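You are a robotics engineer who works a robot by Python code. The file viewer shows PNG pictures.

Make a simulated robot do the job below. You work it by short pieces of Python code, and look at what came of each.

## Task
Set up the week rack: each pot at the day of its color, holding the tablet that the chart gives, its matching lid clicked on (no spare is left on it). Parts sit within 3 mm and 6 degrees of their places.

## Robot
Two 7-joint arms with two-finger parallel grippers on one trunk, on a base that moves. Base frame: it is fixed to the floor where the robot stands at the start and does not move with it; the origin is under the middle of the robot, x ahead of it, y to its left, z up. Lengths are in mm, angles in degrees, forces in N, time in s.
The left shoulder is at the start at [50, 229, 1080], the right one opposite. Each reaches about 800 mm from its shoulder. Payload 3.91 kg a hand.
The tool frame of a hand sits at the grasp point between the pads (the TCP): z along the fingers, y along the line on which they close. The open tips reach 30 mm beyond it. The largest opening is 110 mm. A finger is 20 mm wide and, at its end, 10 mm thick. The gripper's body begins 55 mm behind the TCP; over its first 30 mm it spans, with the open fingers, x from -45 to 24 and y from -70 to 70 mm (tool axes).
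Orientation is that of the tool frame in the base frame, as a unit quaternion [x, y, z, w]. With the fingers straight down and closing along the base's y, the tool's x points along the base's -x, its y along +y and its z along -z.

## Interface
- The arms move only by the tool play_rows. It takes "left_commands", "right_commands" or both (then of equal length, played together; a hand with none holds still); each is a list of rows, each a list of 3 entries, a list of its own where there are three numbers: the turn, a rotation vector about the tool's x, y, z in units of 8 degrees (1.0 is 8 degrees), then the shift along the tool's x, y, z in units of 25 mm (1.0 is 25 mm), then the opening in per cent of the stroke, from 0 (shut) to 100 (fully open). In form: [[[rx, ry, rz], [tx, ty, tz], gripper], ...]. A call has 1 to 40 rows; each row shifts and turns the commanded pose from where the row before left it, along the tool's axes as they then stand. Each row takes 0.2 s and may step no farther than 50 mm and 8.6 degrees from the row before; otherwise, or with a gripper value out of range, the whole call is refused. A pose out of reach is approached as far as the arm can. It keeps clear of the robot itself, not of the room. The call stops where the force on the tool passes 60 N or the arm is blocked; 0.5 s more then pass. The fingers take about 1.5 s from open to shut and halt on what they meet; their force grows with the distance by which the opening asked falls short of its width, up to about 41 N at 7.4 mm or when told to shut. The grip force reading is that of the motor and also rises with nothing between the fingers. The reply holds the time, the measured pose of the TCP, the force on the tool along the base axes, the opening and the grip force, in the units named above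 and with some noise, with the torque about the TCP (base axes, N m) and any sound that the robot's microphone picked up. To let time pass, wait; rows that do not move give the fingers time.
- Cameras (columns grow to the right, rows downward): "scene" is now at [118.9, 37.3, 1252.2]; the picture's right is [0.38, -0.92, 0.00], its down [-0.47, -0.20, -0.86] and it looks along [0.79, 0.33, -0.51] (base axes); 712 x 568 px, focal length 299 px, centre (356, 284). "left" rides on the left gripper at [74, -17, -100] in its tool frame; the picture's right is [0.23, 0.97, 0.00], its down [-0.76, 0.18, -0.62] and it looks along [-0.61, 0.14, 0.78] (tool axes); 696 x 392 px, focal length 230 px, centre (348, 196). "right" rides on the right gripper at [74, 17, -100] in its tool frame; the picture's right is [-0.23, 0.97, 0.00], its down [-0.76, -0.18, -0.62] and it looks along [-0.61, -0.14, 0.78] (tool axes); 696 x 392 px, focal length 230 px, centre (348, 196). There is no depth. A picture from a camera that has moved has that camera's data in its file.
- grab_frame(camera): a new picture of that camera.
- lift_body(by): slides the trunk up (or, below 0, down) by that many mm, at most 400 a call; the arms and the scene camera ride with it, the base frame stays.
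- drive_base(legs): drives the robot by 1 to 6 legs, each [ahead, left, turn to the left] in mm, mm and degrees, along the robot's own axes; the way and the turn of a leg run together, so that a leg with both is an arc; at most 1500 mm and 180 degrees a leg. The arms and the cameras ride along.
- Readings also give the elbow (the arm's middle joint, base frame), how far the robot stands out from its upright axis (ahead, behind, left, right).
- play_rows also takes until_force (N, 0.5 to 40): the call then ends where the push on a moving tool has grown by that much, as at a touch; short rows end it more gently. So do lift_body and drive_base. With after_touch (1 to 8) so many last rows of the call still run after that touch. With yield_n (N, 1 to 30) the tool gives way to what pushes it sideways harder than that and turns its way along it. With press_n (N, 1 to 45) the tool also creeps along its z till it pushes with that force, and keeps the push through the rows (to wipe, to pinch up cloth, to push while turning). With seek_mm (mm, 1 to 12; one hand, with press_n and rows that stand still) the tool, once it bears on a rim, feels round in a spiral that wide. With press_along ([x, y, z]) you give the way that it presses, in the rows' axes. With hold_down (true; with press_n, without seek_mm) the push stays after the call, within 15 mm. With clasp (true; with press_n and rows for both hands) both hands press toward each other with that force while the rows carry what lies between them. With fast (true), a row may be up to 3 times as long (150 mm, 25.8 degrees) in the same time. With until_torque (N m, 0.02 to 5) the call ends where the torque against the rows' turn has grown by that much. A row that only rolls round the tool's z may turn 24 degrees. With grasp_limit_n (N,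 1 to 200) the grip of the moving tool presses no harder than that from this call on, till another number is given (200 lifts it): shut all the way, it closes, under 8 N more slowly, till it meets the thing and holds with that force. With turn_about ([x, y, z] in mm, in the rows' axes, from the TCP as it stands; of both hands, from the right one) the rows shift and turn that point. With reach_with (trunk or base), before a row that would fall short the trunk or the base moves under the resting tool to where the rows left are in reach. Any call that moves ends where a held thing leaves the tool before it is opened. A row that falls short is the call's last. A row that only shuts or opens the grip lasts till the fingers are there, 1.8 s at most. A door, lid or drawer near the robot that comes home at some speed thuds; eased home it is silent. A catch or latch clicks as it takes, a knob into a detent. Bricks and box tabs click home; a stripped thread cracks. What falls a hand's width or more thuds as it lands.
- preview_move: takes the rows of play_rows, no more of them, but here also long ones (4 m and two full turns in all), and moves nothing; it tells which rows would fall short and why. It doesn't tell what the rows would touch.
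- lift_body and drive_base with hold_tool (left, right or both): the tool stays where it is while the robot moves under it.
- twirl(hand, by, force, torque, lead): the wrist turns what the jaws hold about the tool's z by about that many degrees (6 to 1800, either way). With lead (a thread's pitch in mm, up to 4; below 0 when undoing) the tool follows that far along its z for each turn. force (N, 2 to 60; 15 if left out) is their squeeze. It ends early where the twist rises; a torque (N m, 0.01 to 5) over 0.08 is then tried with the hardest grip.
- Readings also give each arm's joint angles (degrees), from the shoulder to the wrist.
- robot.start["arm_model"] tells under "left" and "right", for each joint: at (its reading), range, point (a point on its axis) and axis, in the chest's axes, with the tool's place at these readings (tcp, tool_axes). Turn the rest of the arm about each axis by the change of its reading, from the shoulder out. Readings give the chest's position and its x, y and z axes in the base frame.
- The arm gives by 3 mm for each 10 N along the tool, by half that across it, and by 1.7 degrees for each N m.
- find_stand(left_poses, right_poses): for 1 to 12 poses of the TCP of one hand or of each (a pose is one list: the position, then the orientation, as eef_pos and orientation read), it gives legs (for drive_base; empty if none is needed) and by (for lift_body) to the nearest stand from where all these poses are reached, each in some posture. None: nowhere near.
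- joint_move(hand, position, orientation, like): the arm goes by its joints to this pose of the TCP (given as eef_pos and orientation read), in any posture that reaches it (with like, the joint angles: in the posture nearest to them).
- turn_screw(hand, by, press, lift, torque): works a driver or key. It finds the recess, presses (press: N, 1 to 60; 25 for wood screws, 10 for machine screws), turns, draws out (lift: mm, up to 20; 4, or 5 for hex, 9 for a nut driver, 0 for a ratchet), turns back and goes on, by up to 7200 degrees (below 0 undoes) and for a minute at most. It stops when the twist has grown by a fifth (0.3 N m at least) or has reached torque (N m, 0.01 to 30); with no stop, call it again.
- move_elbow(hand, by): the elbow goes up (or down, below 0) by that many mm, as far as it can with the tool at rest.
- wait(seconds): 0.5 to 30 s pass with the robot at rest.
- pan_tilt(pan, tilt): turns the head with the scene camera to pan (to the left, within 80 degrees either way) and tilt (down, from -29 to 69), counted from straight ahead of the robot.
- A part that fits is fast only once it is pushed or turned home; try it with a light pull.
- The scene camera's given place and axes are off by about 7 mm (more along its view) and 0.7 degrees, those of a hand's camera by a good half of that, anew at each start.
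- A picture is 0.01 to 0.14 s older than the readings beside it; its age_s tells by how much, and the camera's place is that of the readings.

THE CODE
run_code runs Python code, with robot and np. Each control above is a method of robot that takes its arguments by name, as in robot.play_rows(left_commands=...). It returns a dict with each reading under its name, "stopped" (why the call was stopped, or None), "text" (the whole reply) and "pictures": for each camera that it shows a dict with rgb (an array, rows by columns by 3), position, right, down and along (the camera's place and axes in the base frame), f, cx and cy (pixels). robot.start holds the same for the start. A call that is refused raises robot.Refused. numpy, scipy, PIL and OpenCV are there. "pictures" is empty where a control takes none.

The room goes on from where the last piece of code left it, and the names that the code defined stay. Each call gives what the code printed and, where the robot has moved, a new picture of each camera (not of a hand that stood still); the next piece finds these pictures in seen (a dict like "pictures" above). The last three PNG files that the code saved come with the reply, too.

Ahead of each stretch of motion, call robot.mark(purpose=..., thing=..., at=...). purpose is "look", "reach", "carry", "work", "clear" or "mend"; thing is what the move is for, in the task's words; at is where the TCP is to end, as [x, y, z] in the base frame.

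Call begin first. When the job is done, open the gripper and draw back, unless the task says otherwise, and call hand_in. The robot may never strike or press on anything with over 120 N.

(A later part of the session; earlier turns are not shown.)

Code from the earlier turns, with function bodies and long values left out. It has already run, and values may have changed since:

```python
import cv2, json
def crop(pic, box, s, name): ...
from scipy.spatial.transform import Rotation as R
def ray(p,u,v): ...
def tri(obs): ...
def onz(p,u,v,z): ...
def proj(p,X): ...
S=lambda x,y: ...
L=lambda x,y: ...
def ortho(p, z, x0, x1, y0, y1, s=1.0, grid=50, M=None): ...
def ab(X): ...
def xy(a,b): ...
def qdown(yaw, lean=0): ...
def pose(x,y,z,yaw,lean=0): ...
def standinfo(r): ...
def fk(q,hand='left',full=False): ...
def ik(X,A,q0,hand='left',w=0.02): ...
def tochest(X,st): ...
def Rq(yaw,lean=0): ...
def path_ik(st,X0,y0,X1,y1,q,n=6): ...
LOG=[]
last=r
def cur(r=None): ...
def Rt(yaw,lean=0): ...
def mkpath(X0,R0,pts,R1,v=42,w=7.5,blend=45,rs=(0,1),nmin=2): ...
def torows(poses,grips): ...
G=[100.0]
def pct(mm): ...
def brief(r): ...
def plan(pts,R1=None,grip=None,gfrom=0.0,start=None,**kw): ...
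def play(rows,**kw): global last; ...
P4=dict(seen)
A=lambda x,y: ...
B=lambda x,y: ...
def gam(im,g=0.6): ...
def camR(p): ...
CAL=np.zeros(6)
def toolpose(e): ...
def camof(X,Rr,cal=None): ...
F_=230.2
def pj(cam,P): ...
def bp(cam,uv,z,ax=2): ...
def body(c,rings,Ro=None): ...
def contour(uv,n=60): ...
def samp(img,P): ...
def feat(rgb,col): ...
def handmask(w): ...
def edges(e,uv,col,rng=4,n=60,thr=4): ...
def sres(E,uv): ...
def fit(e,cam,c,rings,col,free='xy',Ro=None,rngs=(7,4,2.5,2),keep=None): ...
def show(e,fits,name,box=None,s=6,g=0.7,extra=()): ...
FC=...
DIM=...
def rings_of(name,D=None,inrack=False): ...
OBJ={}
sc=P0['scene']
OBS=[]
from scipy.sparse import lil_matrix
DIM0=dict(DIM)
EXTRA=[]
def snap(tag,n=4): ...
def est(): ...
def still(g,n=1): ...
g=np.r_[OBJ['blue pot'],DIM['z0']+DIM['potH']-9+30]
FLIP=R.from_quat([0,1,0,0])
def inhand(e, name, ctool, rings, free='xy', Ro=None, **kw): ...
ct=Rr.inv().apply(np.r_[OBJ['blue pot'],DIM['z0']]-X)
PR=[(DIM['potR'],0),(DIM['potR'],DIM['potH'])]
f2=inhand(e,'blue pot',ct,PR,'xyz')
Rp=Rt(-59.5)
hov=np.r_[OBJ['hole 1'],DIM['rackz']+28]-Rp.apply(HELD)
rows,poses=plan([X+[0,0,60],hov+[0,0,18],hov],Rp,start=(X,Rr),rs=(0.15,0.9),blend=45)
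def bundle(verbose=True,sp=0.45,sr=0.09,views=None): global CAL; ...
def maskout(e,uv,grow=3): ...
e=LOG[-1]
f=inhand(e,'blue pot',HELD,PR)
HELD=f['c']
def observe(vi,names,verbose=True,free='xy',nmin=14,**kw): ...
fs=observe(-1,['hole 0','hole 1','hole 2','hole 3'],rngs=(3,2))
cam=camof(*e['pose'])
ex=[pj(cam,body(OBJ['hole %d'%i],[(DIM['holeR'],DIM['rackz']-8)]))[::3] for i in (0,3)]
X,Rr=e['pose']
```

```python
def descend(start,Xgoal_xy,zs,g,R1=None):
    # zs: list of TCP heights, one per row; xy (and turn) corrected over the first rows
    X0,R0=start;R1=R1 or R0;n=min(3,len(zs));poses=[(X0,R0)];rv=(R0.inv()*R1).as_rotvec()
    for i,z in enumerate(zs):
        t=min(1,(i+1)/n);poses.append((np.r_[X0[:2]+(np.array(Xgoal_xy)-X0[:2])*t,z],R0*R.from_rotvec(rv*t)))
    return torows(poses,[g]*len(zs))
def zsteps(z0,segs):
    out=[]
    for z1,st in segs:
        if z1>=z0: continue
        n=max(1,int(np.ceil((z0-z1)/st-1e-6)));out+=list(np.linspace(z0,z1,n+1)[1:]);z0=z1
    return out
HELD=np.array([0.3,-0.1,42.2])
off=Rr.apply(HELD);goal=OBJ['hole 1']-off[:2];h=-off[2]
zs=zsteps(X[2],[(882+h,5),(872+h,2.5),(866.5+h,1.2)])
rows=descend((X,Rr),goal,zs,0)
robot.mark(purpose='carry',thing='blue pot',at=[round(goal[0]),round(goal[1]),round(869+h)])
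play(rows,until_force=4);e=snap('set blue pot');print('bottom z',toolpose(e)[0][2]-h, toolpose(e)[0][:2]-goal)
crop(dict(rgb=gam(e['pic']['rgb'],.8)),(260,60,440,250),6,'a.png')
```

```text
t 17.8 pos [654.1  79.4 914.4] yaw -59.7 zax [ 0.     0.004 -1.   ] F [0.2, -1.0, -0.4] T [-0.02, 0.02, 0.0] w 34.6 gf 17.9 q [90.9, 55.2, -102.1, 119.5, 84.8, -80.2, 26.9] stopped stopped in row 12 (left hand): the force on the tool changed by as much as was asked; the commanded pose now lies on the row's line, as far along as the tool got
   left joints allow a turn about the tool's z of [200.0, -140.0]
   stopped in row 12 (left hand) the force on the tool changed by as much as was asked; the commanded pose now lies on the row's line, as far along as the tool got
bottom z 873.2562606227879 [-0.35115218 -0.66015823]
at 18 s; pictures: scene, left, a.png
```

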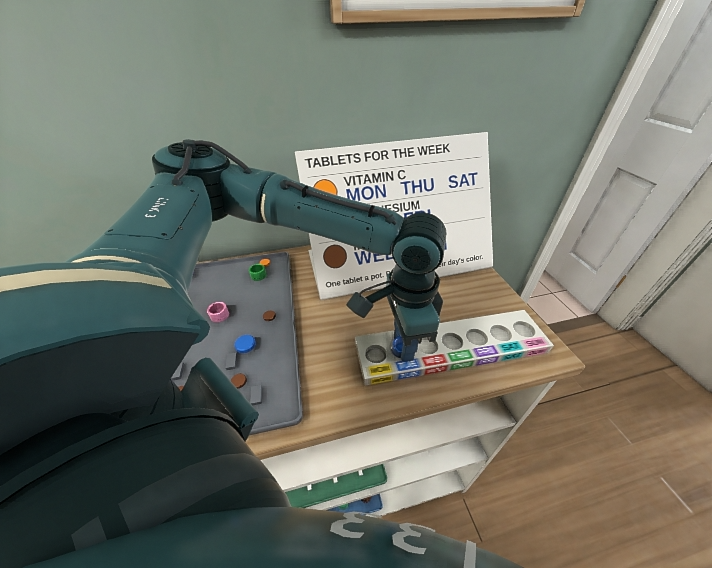

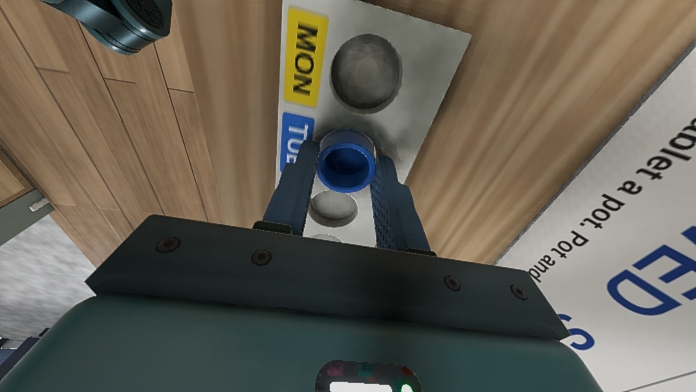

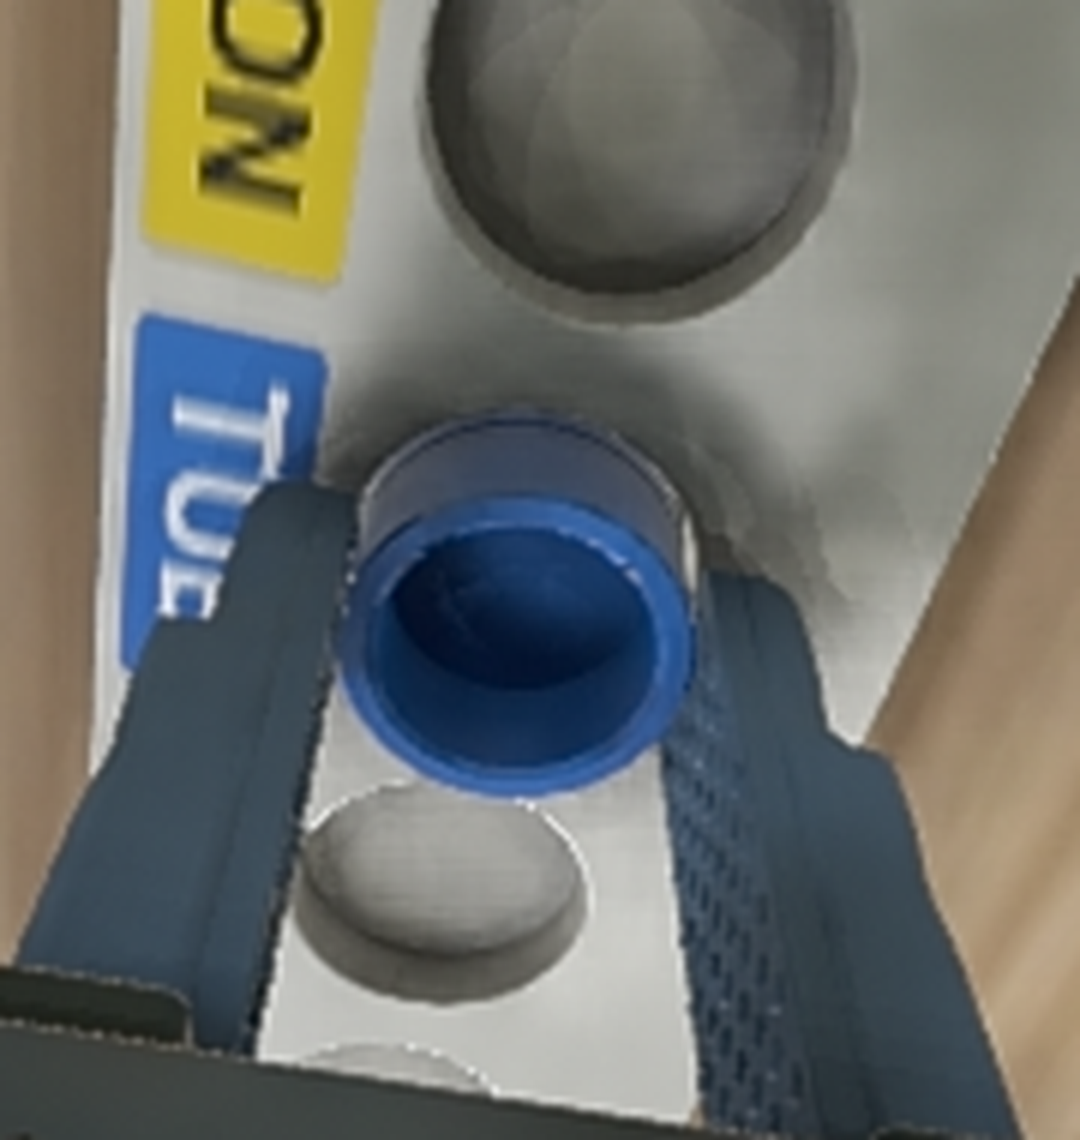

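```python
e=LOG[-1];f=inhand(e,'blue pot',HELD,PR);maskout(e,f['uv']);print(f['c'])
fs=observe(-1,['hole 0','hole 2'],rngs=(3,2));bundle()
X,Rr=e['pose'];print('pot bottom',(X+Rr.apply(HELD)).round(2),'hole',OBJ['hole 1'].round(2))
cam=camof(X,Rr)
# floor edge of sockets 0 and 2
for i in (0,2):
    c=OBJ['hole %d'%i];d=c-cam[0][:2];d/=np.linalg.norm(d)
    zs_=np.arange(882,864,-.5);P=np.array([np.r_[c+d*DIM['holeR'],z] for z in zs_])
    print(i,dict(zip(zs_,samp(e['pic']['rgb'].mean(2),pj(cam,P)).round().astype(int).tolist())))
print(last['text'])
```

```text
[ 0.72689288 -0.25864695 42.2       ]
-1 hole 0 [628.6 120.2] [-0.6 -0.2] dr 0.00 rms 0.38 60
-1 hole 2 [676.6  38.7] [-0.2 -0.7] dr 0.00 rms 0.24 39
CAL [-2.1   2.5   3.85  0.16  0.01  0.19] sd [0.41 0.37 0.6  0.09 0.09 0.1 ] it 6
{'z0': 865.26, 'potH': 21.49, 'potR': 17.87, 'lidz0': 3.93, 'lidH': 11.33, 'lidR': 17.81, 'tabH': 3.32, 'brownR': 11.95, 'whiteR': 11.79, 'orangeR': 12.1, 'rackz': 879.92, 'holeR': 18.78}
pose d [[-0.41, 0.06, 0.2, -0.01, 0.01, 0.03], [0.34, 0.15, -0.32, 0.03, 0.01, -0.0]]
pot bottom [652.96  79.39 872.94] hole [652.64  79.92]
0 {np.float64(882.0): 141, np.float64(881.5): 140, np.float64(881.0): 136, np.float64(880.5): 117, np.float64(880.0): 98, np.float64(879.5): 79, np.float64(879.0): 70, np.float64(878.5): 65, np.float64(878.0): 60, np.float64(877.5): 58, np.float64(877.0): 58, np.float64(876.5): 58, np.float64(876.0): 59, np.float64(875.5): 58, np.float64(875.0): 58, np.float64(874.5): 57, np.float64(874.0): 57, np.float64(873.5): 56, np.float64(873.0): 56, np.float64(872.5): 56, np.float64(872.0): 54, np.float64(871.5): 50, np.float64(871.0): 46, np.float64(870.5): 41, np.float64(870.0): 36, np.float64(869.5): 30, np.float64(869.0): 26, np.float64(868.5): 23, np.float64(868.0): 24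, np.float64(867.5): 24, np.float64(867.0): 25, np.float64(866.5): 26, np.float64(866.0): 27, np.float64(865.5): 27, np.float64(865.0): 28, np.float64(864.5): 29}
2 {np.float64(882.0): 183, np.float64(881.5): 184, np.float64(881.0): 175, np.float64(880.5): 156, np.float64(880.0): 132, np.float64(879.5): 100, np.float64(879.0): 69, np.float64(878.5): 67, np.float64(878.0): 65, np.float64(877.5): 63, np.float64(877.0): 62, np.float64(876.5): 60, np.float64(876.0): 58, np.float64(875.5): 56, np.float64(875.0): 55, np.float64(874.5): 54, np.float64(874.0): 53, np.float64(873.5): 51, np.float64(873.0): 48, np.float64(872.5): 46, np.float64(872.0): 43, np.float64(871.5): 40, np.float64(871.0): 36, np.float64(870.5): 37, np.float64(870.0): 39, np.float64(869.5): 42, np.float64(869.0): 48, np.float64(868.5): 53, np.float64(868.0): 57, np.float64(867.5): 61, np.float64(867.0): 65, np.float64(866.5): 71, np.float64(866.0): 77, np.float64(865.5): 82, np.float64(865.0): 87, np.float64(864.5): 92}
t: 17.8
left_eef_pos: [654.1, 79.4, 914.4]
left_orientation: [0.498, 0.867, 0.002, -0.001]
left_ft_force: [0.2, -1.0, -0.4]
left_torque: [-0.02, 0.02, 0.0]
left_grip_width: 34.6
left_gripper_force: 17.9
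left_joint angles: [90.9, 55.2, -102.1, 119.5, 84.8, -80.2, 26.9]
left_elbow: [617.7, 370.1, 1158.2]
right_eef_pos: [491.7, -285.0, 1141.5]
right_orientation: [0.19, 0.982, 0.0, 0.0]
right_ft_force: [0.2, 0.1, 0.1]
right_torque: [0.03, -0.02, 0.01]
right_grip_width: 110.0
right_gripper_force: 0.1
right_joint angles: [97.0, 44.9, -64.5, 113.3, -72.0, 115.4, -106.4]
right_elbow: [312.0, -486.2, 1196.2]
left joints allow a turn about the tool's z of: [200.0, -140.0]
trunk travel left (down, up): [-381.0, 122.0]
robot x, y, heading: [213.0, 24.4, -21.9]
stands out: [440.0, 295.0, 536.0, 504.0]
chest position: [213.5, 23.9, 1160.6]
chest axes: [[0.9275, -0.3738, 0.0001], [0.3738, 0.9275, 0.0], [-0.0001, 0.0, 1.0]]
head pan, tilt: [42.0, 42.0]
stopped in row 12 (left hand): the force on the tool changed by as much as was asked; the commanded pose now lies on the row's line, as far along as the tool got
at 18 s; pictures: none, as the robot has not moved
```

```python
def picof(e):
    c=camof(*e['pose']);return dict(position=c[0],right=c[1][:,0],down=c[1][:,1],along=c[1][:,2],f=F_,cx=348,cy=196)
s4=P4['scene'];h1=picof(LOG[1]);h2=picof(LOG[2])
def pab(n,X,e=None): print(n,X.round(),'ab',ab(X).round(),e and np.round(e,1))
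pab('frame BL',*tri([(sc,385,80),(s4,331,21)]));pab('frame BR',*tri([(sc,564,78),(s4,583,15)]))
pab('chart TL',*tri([(h1,608,274),(s4,295,151)]));pab('chart BL',*tri([(h1,469,114),(s4,319,298),(h2,554,230)]))
pab('chart TR',*tri([(sc,499,158),(s4,488,131)]));pab('chart BR',onz(s4,493,266,863))
for uv in [(240+860/3,527/3),(240+1366/3,270/3)]: pab('table back',onz(h1,*uv,863))
for uv in [(528,270),(696,128)]: pab('table back2',onz(h2,*uv,863))
pab('tray back right rim',onz(h1,240+880/3,482/3,876));pab('tray back rim',onz(h1,240+1366/3,243/3,876))
h0=picof(LOG[0])
for n,q in {'fr':(45,505),'bl':(1112,897),'fl':(1500,42),'left mid':(1300,545)}.items(): pab('tray '+n,onz(h0,*L(*q)[1:],876))
pab('tray fr tri',*tri([(h0,*L(45,505)[1:]),(h2,153,114)]))
print(robot.grab_frame(camera='scene')['pictures']['scene']['position'])
crop(seen['scene'],(340,160,500,380),5,'a.png')
```

```text
frame BL [ 912.  297. 1305.] ab [ 931. -231.] [4.3 4.3]
frame BR [1236. -106. 1315.] ab [ 992. -745.] [0.9 0.9]
chart TL [ 869.  372. 1114.] ab [ 934. -145.] [1.4 1.4]
chart BL [740. 307. 891.] ab [ 791. -132.] [40.2 44.1 84. ]
chart TR [1100.   14. 1125.] ab [ 940. -571.] [1.3 1.3]
chart BR [973. -74. 863.] ab [ 786. -578.] None
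table back [893. 424. 863.] ab [ 982. -113.] None
table back [751. 652. 863.] ab [982. 155.] None
table back2 [953. 330. 863.] ab [ 983. -225.] None
table back2 [832. 515. 863.] ab [979.  -4.] None
tray back right rim [846. 416. 876.] ab [938. -96.] None
tray back rim [729. 624. 876.] ab [949. 143.] None
tray fr [478. 195. 876.] ab [509. -88.] None
tray bl [587. 834. 876.] ab [939. 396.] None
tray fl [227. 588. 876.] ab [504. 378.] None
tray left mid [378. 704. 876.] ab [694. 397.] None
tray fr tri [484. 194. 868.] ab [513. -92.] [2.4 2.4]
[ 325.7   43.5 1314.7]
at 18 s; pictures: a.png
```

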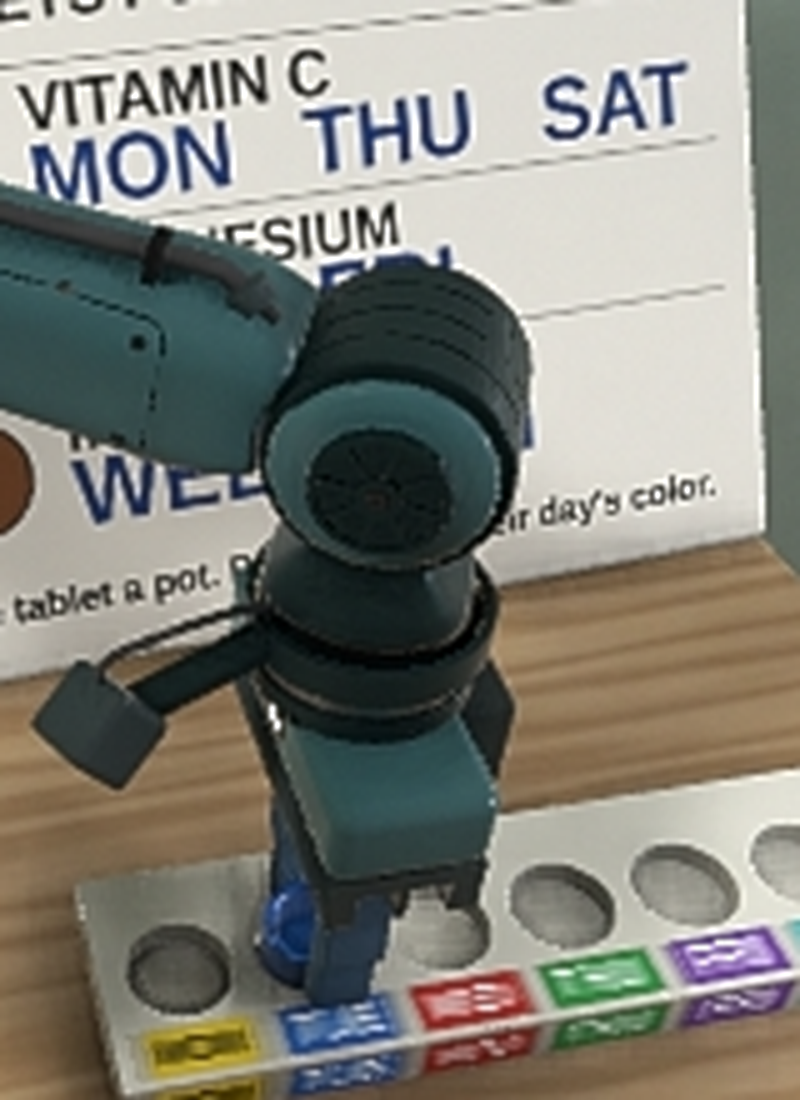

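```python
YAW=-59.5
def P3_(a,b,z): return np.r_[xy(a,b),z]
def vias(Xa,Xb,z):
    # keep wide of the chart's left corner when passing between the rack and the back of the tray
    (a0,b0),(a1,b1)=ab(Xa),ab(Xb)
    if (b0+110)*(b1+110)<0:
        a=a0+(a1-a0)*(-110-b0)/(b1-b0)
        if a>695: return [P3_(690,-100,z)]
    return []
def leave_to(name,zh,R1,open_mm,next_mm,rise=45,zt=962,aim=None,pre=None,**kw):
    X,Rr=est();hov=np.r_[OBJ[name],zh] if aim is None else np.array(aim,float)
    pts=[np.r_[X[:2],max(X[2]+rise,zt)]]+vias(X,hov,max(zt,X[2]+rise))+[np.r_[hov[:2],max(zt,zh+8)],hov]
    G[0]=pct(open_mm)
    rows,poses=plan(pts,R1,grip=pct(next_mm),gfrom=.3,start=(X,Rr),rs=(0.15,0.9),**kw)
    rows=still(pct(open_mm))+rows
    pv=robot.preview_move(left_commands=rows)['text']
    if not pv.startswith('every row'): print(pv);return None
    robot.mark(purpose='reach',thing=name,at=[round(hov[0]),round(hov[1]),round(hov[2]-40)])
    play(rows);return snap('hover '+name)
e=leave_to('green pot',948,Rt(YAW),46,52)
fs=observe(-1,['green pot','orange tab 3','brown tab 3','pink pot','blue lid'])
show(e,fs,'a.png')
```

```text
t 21.2 pos [754.6 448.2 948. ] yaw -59.3 zax [-0.    -0.004 -1.   ] F [-1.1, -0.8, -0.2] T [-0.01, 0.01, -0.02] w 51.4 gf 0.0 q [93.8, 94.2, -97.6, 87.1, 90.1, -86.2, -44.4] stopped None
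   left joints allow a turn about the tool's z of [120.0, -210.0]
-1 green pot [755.8 447.6] [-0.2  0.7] dr 0.00 rms 0.20 60
-1 orange tab 3 [800.7 459.6] [-1.4 -0.4] dr 0.00 rms 0.44 40
-1 brown tab 3 [652.5 352.3] [-1.5 -1.4] dr 0.00 rms 0.43 60
  skip pink pot (9, 0.14, 0)
-1 blue lid [574.1 353.4] [-0.7 -0.3] dr 0.00 rms 0.34 49
at 21 s; pictures: scene, left, a.png
```

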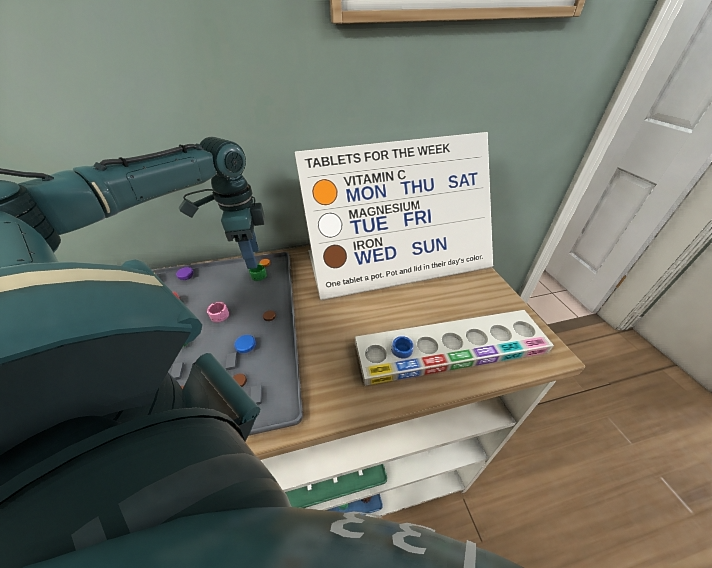

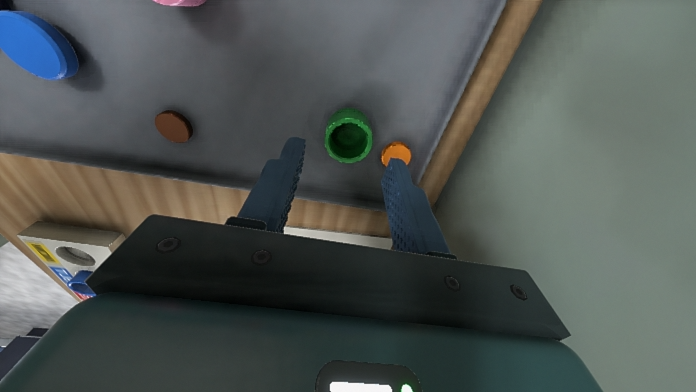

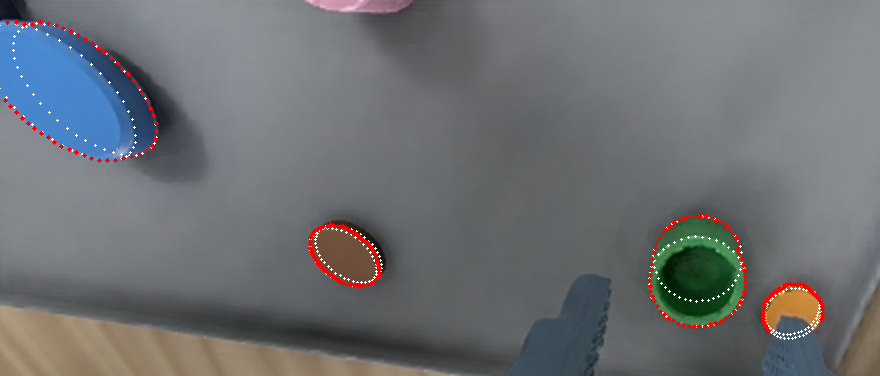

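```python
_ro=rings_of
def rings_of(name,D=None,inrack=False):
    D=D or DIM;col,kind=name.split()[:2]
    if kind=='pot':
        zb=D['z0'] if not name.endswith(' R') else D['rackz']
        zt=D['z0']+D['potH'] if not name.endswith(' R') else D['seat']+D['potH']
        return [(D['potR'],zb),(D['potR'],zt)]
    if kind=='lid': return [(D['lidR'],D['z0']+D['lidz0']),(D['lidR'],D['z0']+D['lidH'])]
    if kind=='tab': return [(D[col+'R'],D['z0']+D['tabH'])]
    if col=='hole': return [(D['holeR'],D['rackz'])]
DIM['seat']=DIM0['seat']=872.
bundle()
DAY=['MON','TUE','WED','THU','FRI','SAT','SUN'];COL=['yellow','blue','red','green','purple','teal','pink']
def grasp(name,ztip,R1,open_mm,force,c=None,v=22):
    X,Rr=est();g=np.r_[OBJ[name] if c is None else c,ztip]-R1.apply([0,0,30])
    rows,poses=plan([g+[0,0,min(22,(X[2]-g[2])*.6)],g],R1,grip=pct(open_mm),start=(X,Rr),v=v,blend=14,rs=(0,.6))
    rows+=still(pct(open_mm))+still(0)
    robot.mark(purpose='reach',thing=name,at=g.round().tolist())
    play(rows,grasp_limit_n=force);e=snap('grip '+name);print('  goal',g.round(1),'got',toolpose(e)[0].round(1));return e
def carry(name,e,held,target,zb,R1,rise=55,over=18,thing=None,drop=30,**kw):
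    X,Rr=e.get('pose') or toolpose(e);hov=np.r_[target,zb]-R1.apply(held);zt=max(X[2]+rise,hov[2]+over)
    pts=[np.r_[X[:2],zt]]+vias(X,hov,zt)+[np.r_[hov[:2],zt],hov];G[0]=0
    rows,poses=plan(pts,R1,start=(X,Rr),rs=(0.12,0.88),**kw)
    pv=robot.preview_move(left_commands=rows)['text']
    if not pv.startswith('every row'): print(pv);return None
    robot.mark(purpose='carry',thing=thing or name,at=(hov-[0,0,drop]).round().tolist())
    play(rows);return snap('carry '+name)
INRACK={1}
def pot_pick_carry(col):
    global HELD
    name=col+' pot';i=COL.index(col)
    e=grasp(name,DIM['z0']+DIM['potH']-9.5,Rt(YAW),49,20)
    assert 32<e['w']<37,'grip width'
    X,Rr=toolpose(e);ct=Rr.inv().apply(np.r_[OBJ[name],DIM['z0']]-X)
    f=inhand(e,name,ct,PR);f2=inhand(e,name,ct,PR,'xyz');print('held',ct.round(2),f['c'].round(2),f2['c'].round(2),round(f['rms'],2),f['n'])
    HELD=f['c'];show(e,[f],'a.png',s=5)
    e=carry(name,e,HELD,OBJ['hole %d'%i],901,Rt(YAW))
    f=inhand(e,name,HELD,PR);print('held now',f['c'].round(2),round(f['rms'],2),f['n']);maskout(e,f['uv']);HELD=.5*(HELD+f['c'])
    cam=camof(*toolpose(e))
    for j in INRACK: maskout(e,pj(cam,body(OBJ['hole %d'%j],rings_of('blue pot R'))))
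    fs=observe(-1,['hole %d'%j for j in range(max(0,i-1),min(7,i+3)) if j not in INRACK],rngs=(4,3,2))
    bundle(views=None)
    X,Rr=e['pose'];print('pot bottom',(X+Rr.apply(HELD)).round(2),'hole',OBJ['hole %d'%i].round(2))
    show(e,fs+[f],'b.png',(270,0,440,250),4)
pot_pick_carry('green')
```

```text
CAL [-2.2   2.13  3.75  0.06  0.07  0.13] sd [0.4  0.31 0.6  0.06 0.08 0.08] it 5
{'z0': 864.87, 'potH': 22.02, 'potR': 17.77, 'lidz0': 3.97, 'lidH': 11.78, 'lidR': 17.83, 'tabH': 3.55, 'brownR': 12.41, 'whiteR': 12.56, 'orangeR': 12.9, 'rackz': 879.96, 'holeR': 18.77, 'seat': 872.0}
pose d [[0.33, 0.32, -0.36, 0.03, 0.01, -0.0], [0.2, -0.05, -0.1, 0.06, -0.06, -0.02]]
t 22.9 pos [755.9 447.2 905.8] yaw -59.3 zax [ 0.002 -0.004 -1.   ] F [0.2, -0.9, 0.1] T [-0.02, 0.01, 0.02] w 34.9 gf 19.1 q [89.3, 92.7, -101.0, 85.6, 91.1, -78.3, -44.6] stopped None
   left_mean force [0.04, -0.03, -0.26]
   right_mean force [0.42, 0.01, 0.01]
   left joints allow a turn about the tool's z of [120.0, -210.0]
  goal [756.  447.6 907.4] got [755.8 447.  906.5]
held [ 0.55  0.47 41.63] [ 0.28 -0.2  41.63] [-2.000e-02 -1.200e-01  4.221e+01] 0.17 38
t 26.3 pos [701.   -0.  940.3] yaw -59.7 zax [-0.002  0.001 -1.   ] F [-0.2, 0.3, -0.4] T [-0.01, 0.0, 0.01] w 34.9 gf 18.3 q [93.2, 39.8, -99.2, 101.5, 91.1, -82.5, 23.8] stopped None
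   left joints allow a turn about the tool's z of [190.0, -140.0]
held now [ 0.31 -0.37 41.63] 0.27 38
-1 hole 2 [676.8  39.3] [ 0.6 -0.5] dr 0.00 rms 0.24 60
-1 hole 3 [700.5  -0.9] [ 0.4 -0.3] dr 0.00 rms 0.20 23
-1 hole 4 [724.1 -41.1] [ 0.3 -0.1] dr 0.00 rms 0.13 22
-1 hole 5 [747.5 -81.2] [-0.   0.2] dr 0.00 rms 0.25 26
CAL [-2.14  2.1   3.69  0.06  0.06  0.12] sd [0.39 0.31 0.59 0.06 0.08 0.07] it 5
{'z0': 864.79, 'potH': 22.02, 'potR': 17.78, 'lidz0': 3.98, 'lidH': 11.79, 'lidR': 17.84, 'tabH': 3.56, 'brownR': 12.42, 'whiteR': 12.56, 'orangeR': 12.91, 'rackz': 879.56, 'holeR': 18.82, 'seat': 872.0}
pose d [[0.24, 0.01, -0.13, 0.07, -0.07, -0.02], [-0.34, 0.3, 0.38, -0.02, 0.0, 0.02]]
pot bottom [6.9998e+02 6.2000e-01 8.9937e+02] hole [700.33  -0.89]
at 26 s; pictures: scene, left, a.png, b.png
```

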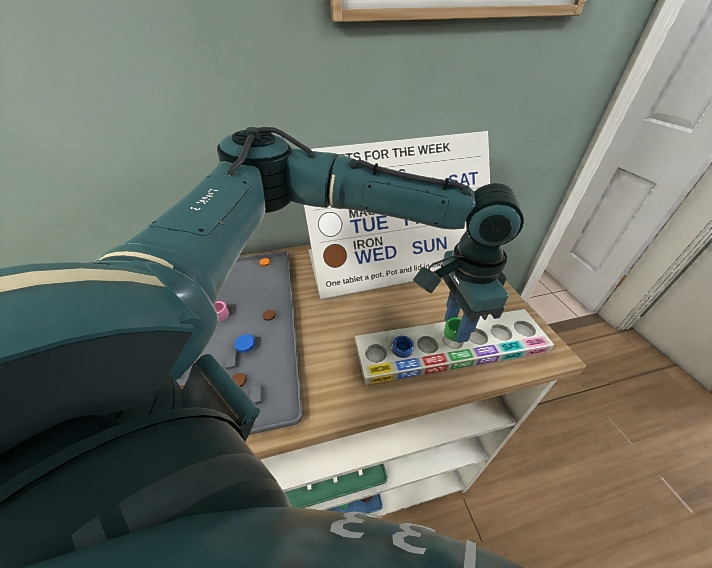

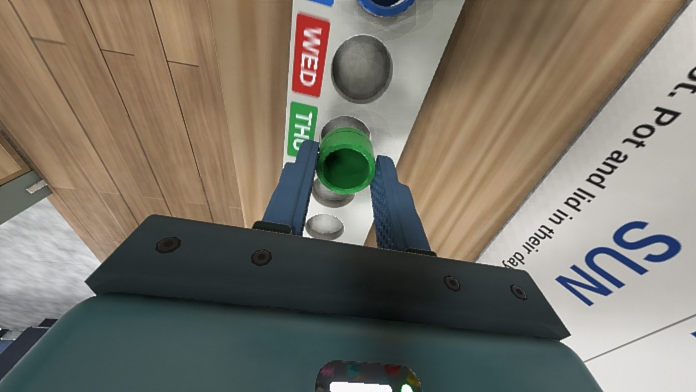

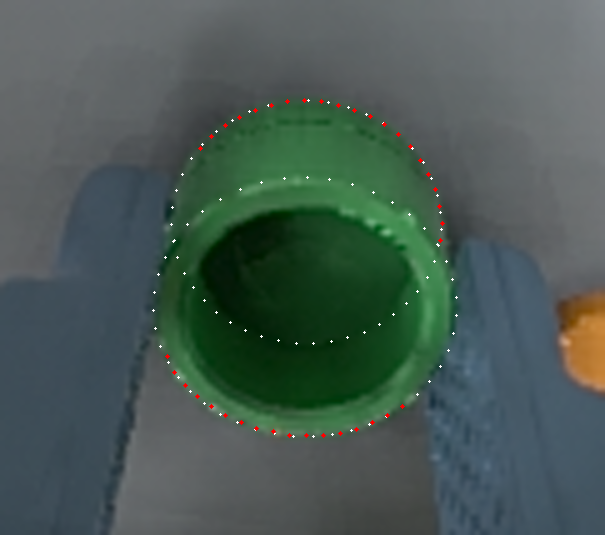

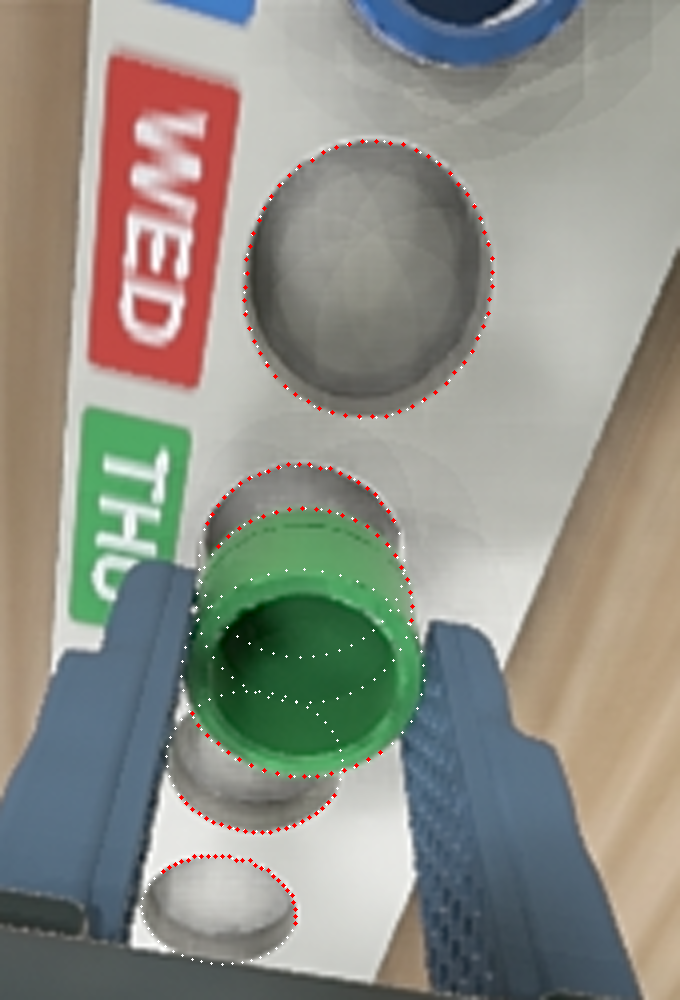

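```python
def pot_set(col):
    name=col+' pot';i=COL.index(col);X,Rr=est()
    off=Rr.apply(HELD);goal=OBJ['hole %d'%i]-off[:2];h=-off[2]
    zs=zsteps(X[2],[(882+h,5),(873+h,2.5),(868+h,1.2)])
    rows=descend((X,Rr),goal,zs,0)
    robot.mark(purpose='carry',thing=name,at=[round(goal[0]),round(goal[1]),round(872+h)])
    play(rows,until_force=4);e=snap('set '+name);zb=toolpose(e)[0][2]-h
    print('bottom z %.1f'%zb,(toolpose(e)[0][:2]-goal).round(1),'rows',len(rows))
    crop(dict(rgb=gam(e['pic']['rgb'],.8)),(260,60,440,250),4,'c.png')
    ok=zb<874.5
    if ok: INRACK.add(i)
    return ok
if pot_set('green'):
    e=leave_to('pink pot',948,Rt(YAW),46,52)
    fs=observe(-1,['pink pot','blue lid','green lid','red pot']);bundle()
    show(e,fs,'a.png')
```

```text
t 29.4 pos [7.007e+02 1.000e-01 9.130e+02] yaw -59.7 zax [ 0.  0. -1.] F [-0.1, 0.1, 0.3] T [0.03, -0.03, 0.02] w 34.9 gf 18.3 q [90.2, 39.1, -100.2, 100.6, 88.4, -80.1, 23.8] stopped stopped in row 13 (left hand): the force on the tool changed by as much as was asked; the commanded pose now lies on the row's line, as far along as the tool got
   left joints allow a turn about the tool's z of [190.0, -150.0]
   stopped in row 13 (left hand) the force on the tool changed by as much as was asked; the commanded pose now lies on the row's line, as far along as the tool got
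bottom z 872.1 [-0.7  0.1] rows 13
t 33.3 pos [619.5 450.6 948.1] yaw -59.3 zax [ 0.  0. -1.] F [0.0, -0.4, -0.4] T [0.01, 0.0, -0.02] w 52.0 gf 0.0 q [98.1, 118.9, -98.7, 115.0, 85.7, -90.3, -40.9] stopped None
   left joints allow a turn about the tool's z of [130.0, -210.0]
-1 pink pot [621.1 451.2] [-0.5  0. ] dr 0.00 rms 0.33 60
-1 blue lid [573.8 353. ] [-0.7 -0.7] dr 0.00 rms 0.12 41
  skip green lid None
  skip red pot None
CAL [-2.15  2.    3.62  0.05  0.08  0.09] sd [0.39 0.3  0.59 0.06 0.08 0.07] it 5
{'z0': 864.95, 'potH': 22.05, 'potR': 17.8, 'lidz0': 4.07, 'lidH': 11.93, 'lidR': 17.82, 'tabH': 3.63, 'brownR': 12.41, 'whiteR': 12.56, 'orangeR': 12.91, 'rackz': 879.61, 'holeR': 18.82, 'seat': 872.0}
pose d [[-0.34, 0.35, 0.38, -0.02, 0.0, 0.02], [0.37, -0.0, -0.36, 0.01, -0.03, 0.01]]
at 33 s; pictures: scene, left, c.png, a.png
```

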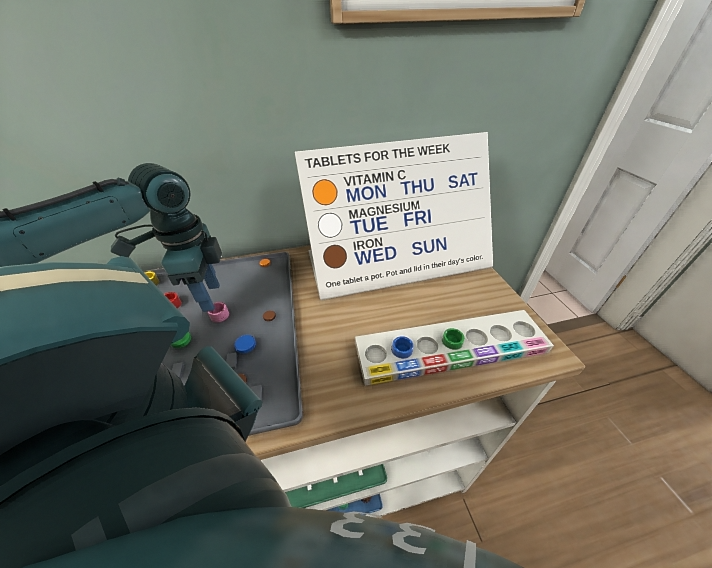

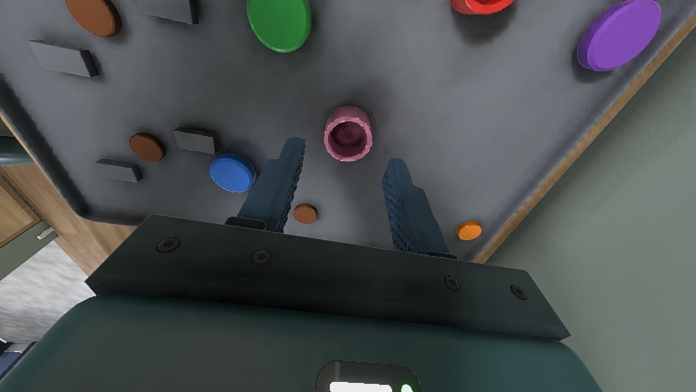

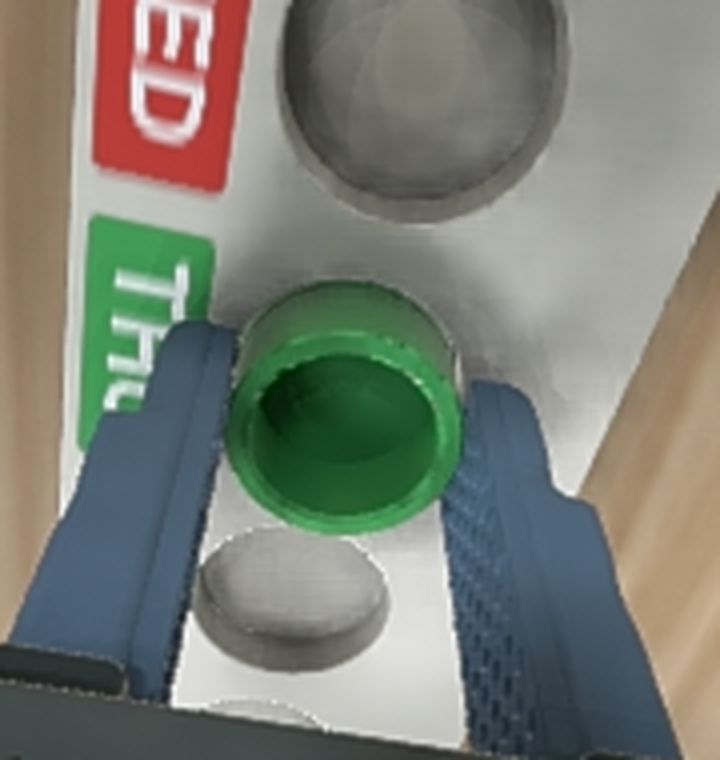

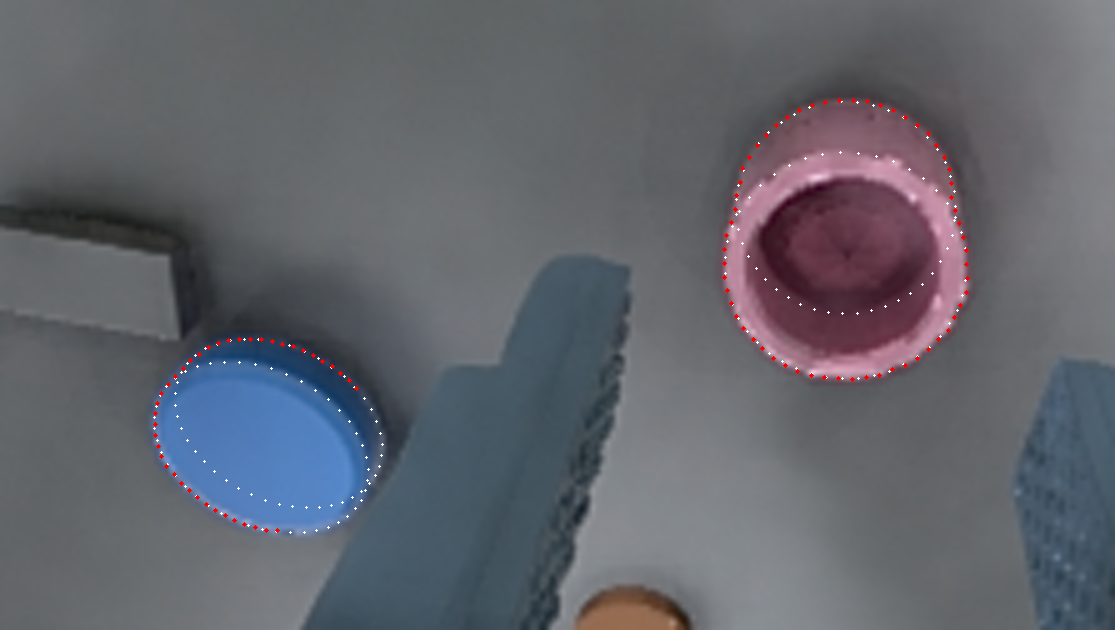

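```python
e=LOG[-1];cam=camof(*e['pose'])
old={k:OBJ[k].copy() for k in ('green lid','purple lid','red pot','yellow pot')}
OBJ['green lid']=bp(cam,(279,12),875)[:2];OBJ['purple lid']=bp(cam,(622,35),874)[:2]
OBJ['red pot']=old['red pot']+[16,21];OBJ['yellow pot']=old['yellow pot']+[20,28]
fs=observe(-1,['green lid','purple lid','brown tab 1','brown tab 2','orange tab 3','brown tab 3']);bundle(False)
for k in old: print(k,OBJ[k].round(1),(OBJ[k]-old[k]).round(1))
pot_pick_carry('pink')
```

```text
-1 green lid [542.9 475.8] [ 1.3 -1.5] dr 0.00 rms 0.24 36
-1 purple lid [698.5 610. ] [ 0.  -1.9] dr 0.00 rms 0.17 53
-1 brown tab 1 [509.8 322.4] [ 0.  -0.3] dr 0.00 rms 0.27 60
-1 brown tab 2 [458.9 398.5] [4.7 0.8] dr 0.00 rms 0.17 37
-1 orange tab 3 [801.4 459.4] [ 1.2 -0.9] dr 0.00 rms 0.32 60
-1 brown tab 3 [652.6 353.7] [-0.4  0.1] dr 0.00 rms 0.39 55
green lid [542.9 475.7] [12.2 15.2]
purple lid [698.2 610. ] [18.1 19.6]
red pot [610.3 565.3] [16. 21.]
yellow pot [649.5 667.8] [20. 28.]
t 35.3 pos [622.9 451.7 906.4] yaw -59.3 zax [ 0.  0. -1.] F [0.4, -0.2, 0.5] T [0.01, 0.01, -0.01] w 34.9 gf 17.8 q [97.8, 118.0, -106.5, 113.5, 82.7, -82.7, -40.9] stopped None
   left_mean force [-0.1, -0.08, 0.05]
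   right_mean force [-0.06, -0.01, -0.05]
   left joints allow a turn about the tool's z of [130.0, -210.0]
  goal [621.3 451.5 907.4] got [623.  452.1 907.2]
held [ 0.26 -1.89 42.26] [ 0.7  -0.34 42.26] [ 0.94 -0.39 41.79] 0.2 39
t 39.3 pos [ 768.7 -124.7  945.1] yaw -59.7 zax [ 0.002 -0.004 -1.   ] F [0.4, 0.2, -0.1] T [0.02, -0.03, 0.02] w 35.0 gf 18.2 q [91.9, 13.2, -97.9, 62.1, 95.2, -84.1, 10.6] stopped None
   left joints allow a turn about the tool's z of [180.0, -160.0]
held now [ 0.75 -0.4  42.26] 0.15 40
-1 hole 5 [747.7 -82.5] [-0.2 -0.8] dr 0.00 rms 0.20 60
-1 hole 6 [ 771.5 -122.9] [-0.2 -0.8] dr 0.00 rms 0.15 27
CAL [-2.21  2.09  3.57  0.07  0.11  0.11] sd [0.38 0.29 0.59 0.06 0.07 0.06] it 4
{'z0': 864.85, 'potH': 22.05, 'potR': 17.8, 'lidz0': 4.07, 'lidH': 11.97, 'lidR': 17.8, 'tabH': 3.73, 'brownR': 12.38, 'whiteR': 12.56, 'orangeR': 12.97, 'rackz': 879.38, 'holeR': 18.84, 'seat': 872.0}
pose d [[0.48, 0.09, -0.48, 0.0, 0.03, 0.02], [0.12, 0.37, 0.01, 0.02, -0.01, -0.0]]
pot bottom [ 767.87 -124.01  903.14] hole [ 771.72 -122.54]
at 39 s; pictures: scene, left, a.png, b.png
```

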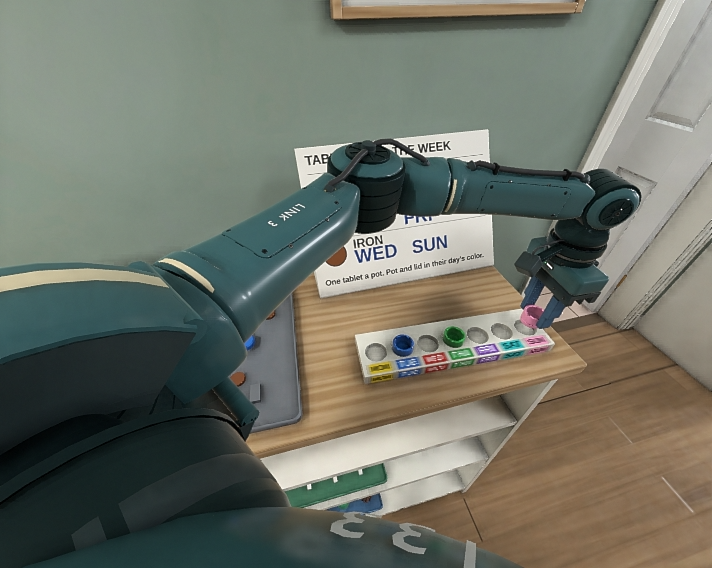

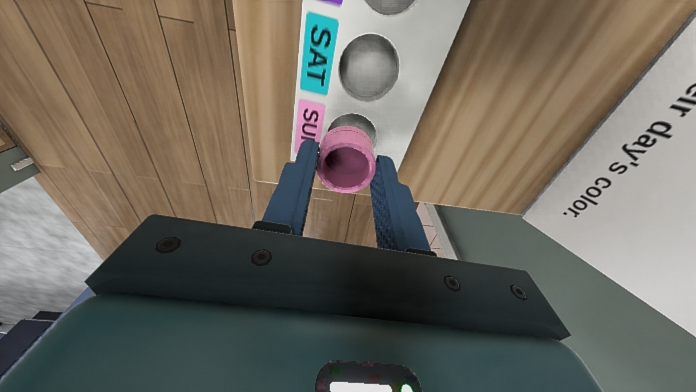

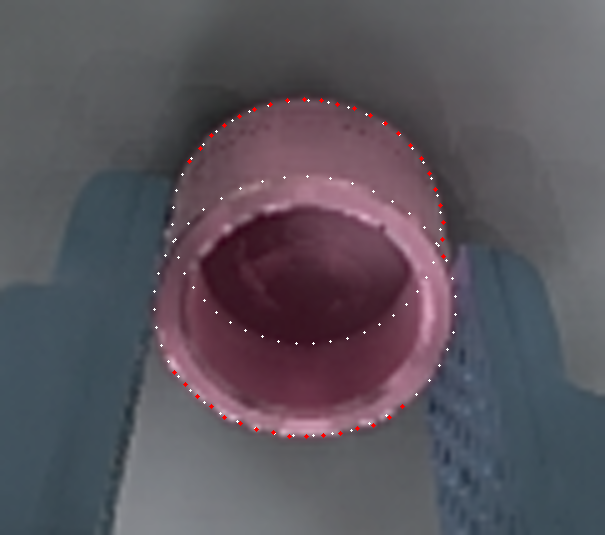

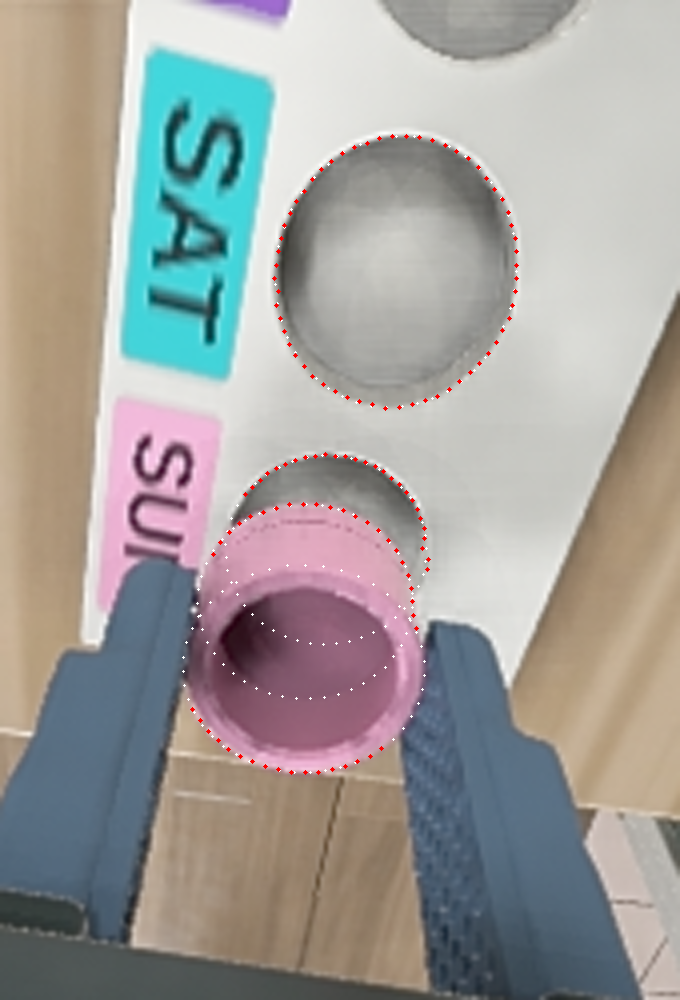

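```python
import re
CMD=[est()];TRK=[]
def play(rows,**kw):
    global last
    last=robot.play_rows(left_commands=rows,**kw);G[0]=rows[-1][2];brief(last)
    n=len(rows);m=re.search(r'row (\d+)',last['stopped'] or '')
    if m: n=int(m.group(1))
    X,Rr=CMD[0]
    for rv,t,g in rows[:n]:
        X=X+Rr.apply(np.array(t)*25);Rr=Rr*R.from_rotvec(np.radians(np.array(rv)*8))
    if m or 'press_n' in kw:
        za=Rr.apply([0,0,1]);X=X+za*((cur()[0]-X)@za)
    CMD[0]=(X,Rr);return last
def snap(tag,n=4):
    ps=[robot.grab_frame(camera='left')['pictures']['left'] for _ in range(n)]
    p=dict(ps[-1],rgb=np.mean([q['rgb'] for q in ps],0).astype(np.float32))
    X,Rr=cur();LOG.append(dict(tag=tag,pic=p,X=X,R=Rr,w=last['left_grip_width'],cmd=CMD[0]));return LOG[-1]
def brief(r):
    X,Rr=cur(r);m=Rr.as_matrix()
    print('t',r['t'],'pos',X.tolist(),'yaw %.1f'%np.degrees(np.arctan2(-m[1,0],-m[0,0])),'F',r['left_ft_force'],'w',r['left_grip_width'],'gf',r['left_gripper_force'],'q',np.round(r['left_joint angles']).astype(int).tolist(),'STOP' if r['stopped'] else '',(r['stopped'] or '')[:70])
    for k in r:
        if k not in robot.start and not k.startswith(('left joints allow','right_mean','stopped')): print('  ',k,r[k])
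np.set_printoptions(suppress=True)
X,Rr=est();off=Rr.apply(HELD);goal=OBJ['hole 6']-off[:2];h=-off[2]
robot.mark(purpose='carry',thing='pink pot',at=[round(goal[0]),round(goal[1]),round(872+h)])
play(descend((X,Rr),goal,zsteps(X[2],[(883.5+h,7)]),0));e=snap('rim 6')
f=inhand(e,'pink pot',HELD,PR);maskout(e,f['uv']);fs=observe(-1,['hole 5'],rngs=(3,2));bundle(False)
X,Rr=e['pose'];print('pot bottom',(X+Rr.apply(HELD)).round(2),'hole',OBJ['hole 6'].round(2))
if pot_set('pink'):
    e=leave_to('red pot',948,Rt(YAW),46,52)
    fs=observe(-1,['red pot','green lid','purple lid','blue lid'],rngs=(12,7,4,2));bundle(False)
    show(e,fs,'a.png')
```

```text
t 40.3 pos [773.7, -122.4, 924.4] yaw -59.7 F [0.0, 0.0, -0.5] w 35.0 gf 18.2 q [90, 13, -98, 60, 94, -83, 10]  
-1 hole 5 [747. -82.] [-0.9  0. ] dr 0.00 rms 0.38 60
pot bottom [ 772.36 -121.93  882.46] hole [ 771.42 -122.47]
t 42.7 pos [771.8, -123.6, 915.3] yaw -59.7 F [-0.1, -0.1, 0.4] w 35.0 gf 18.0 q [89, 13, -98, 60, 93, -82, 10] STOP stopped in row 10 (left hand): the force on the tool changed by as muc
bottom z 873.2 [ 0.1 -0.3] rows 10
t 47.5 pos [609.3, 566.3, 947.2] yaw -59.3 F [0.0, -0.1, -0.2] w 51.8 gf 0.1 q [97, 122, -96, 96, 86, -91, -64]  
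-1 red pot [612.1 569.2] [1.7 4. ] dr 0.00 rms 0.18 60
-1 green lid [543. 477.] [-0.   1.1] dr 0.00 rms 0.14 60
-1 purple lid [698.4 611. ] [-0.2  1. ] dr 0.00 rms 0.11 60
  skip blue lid None
at 48 s; pictures: scene, left, c.png, a.png
```

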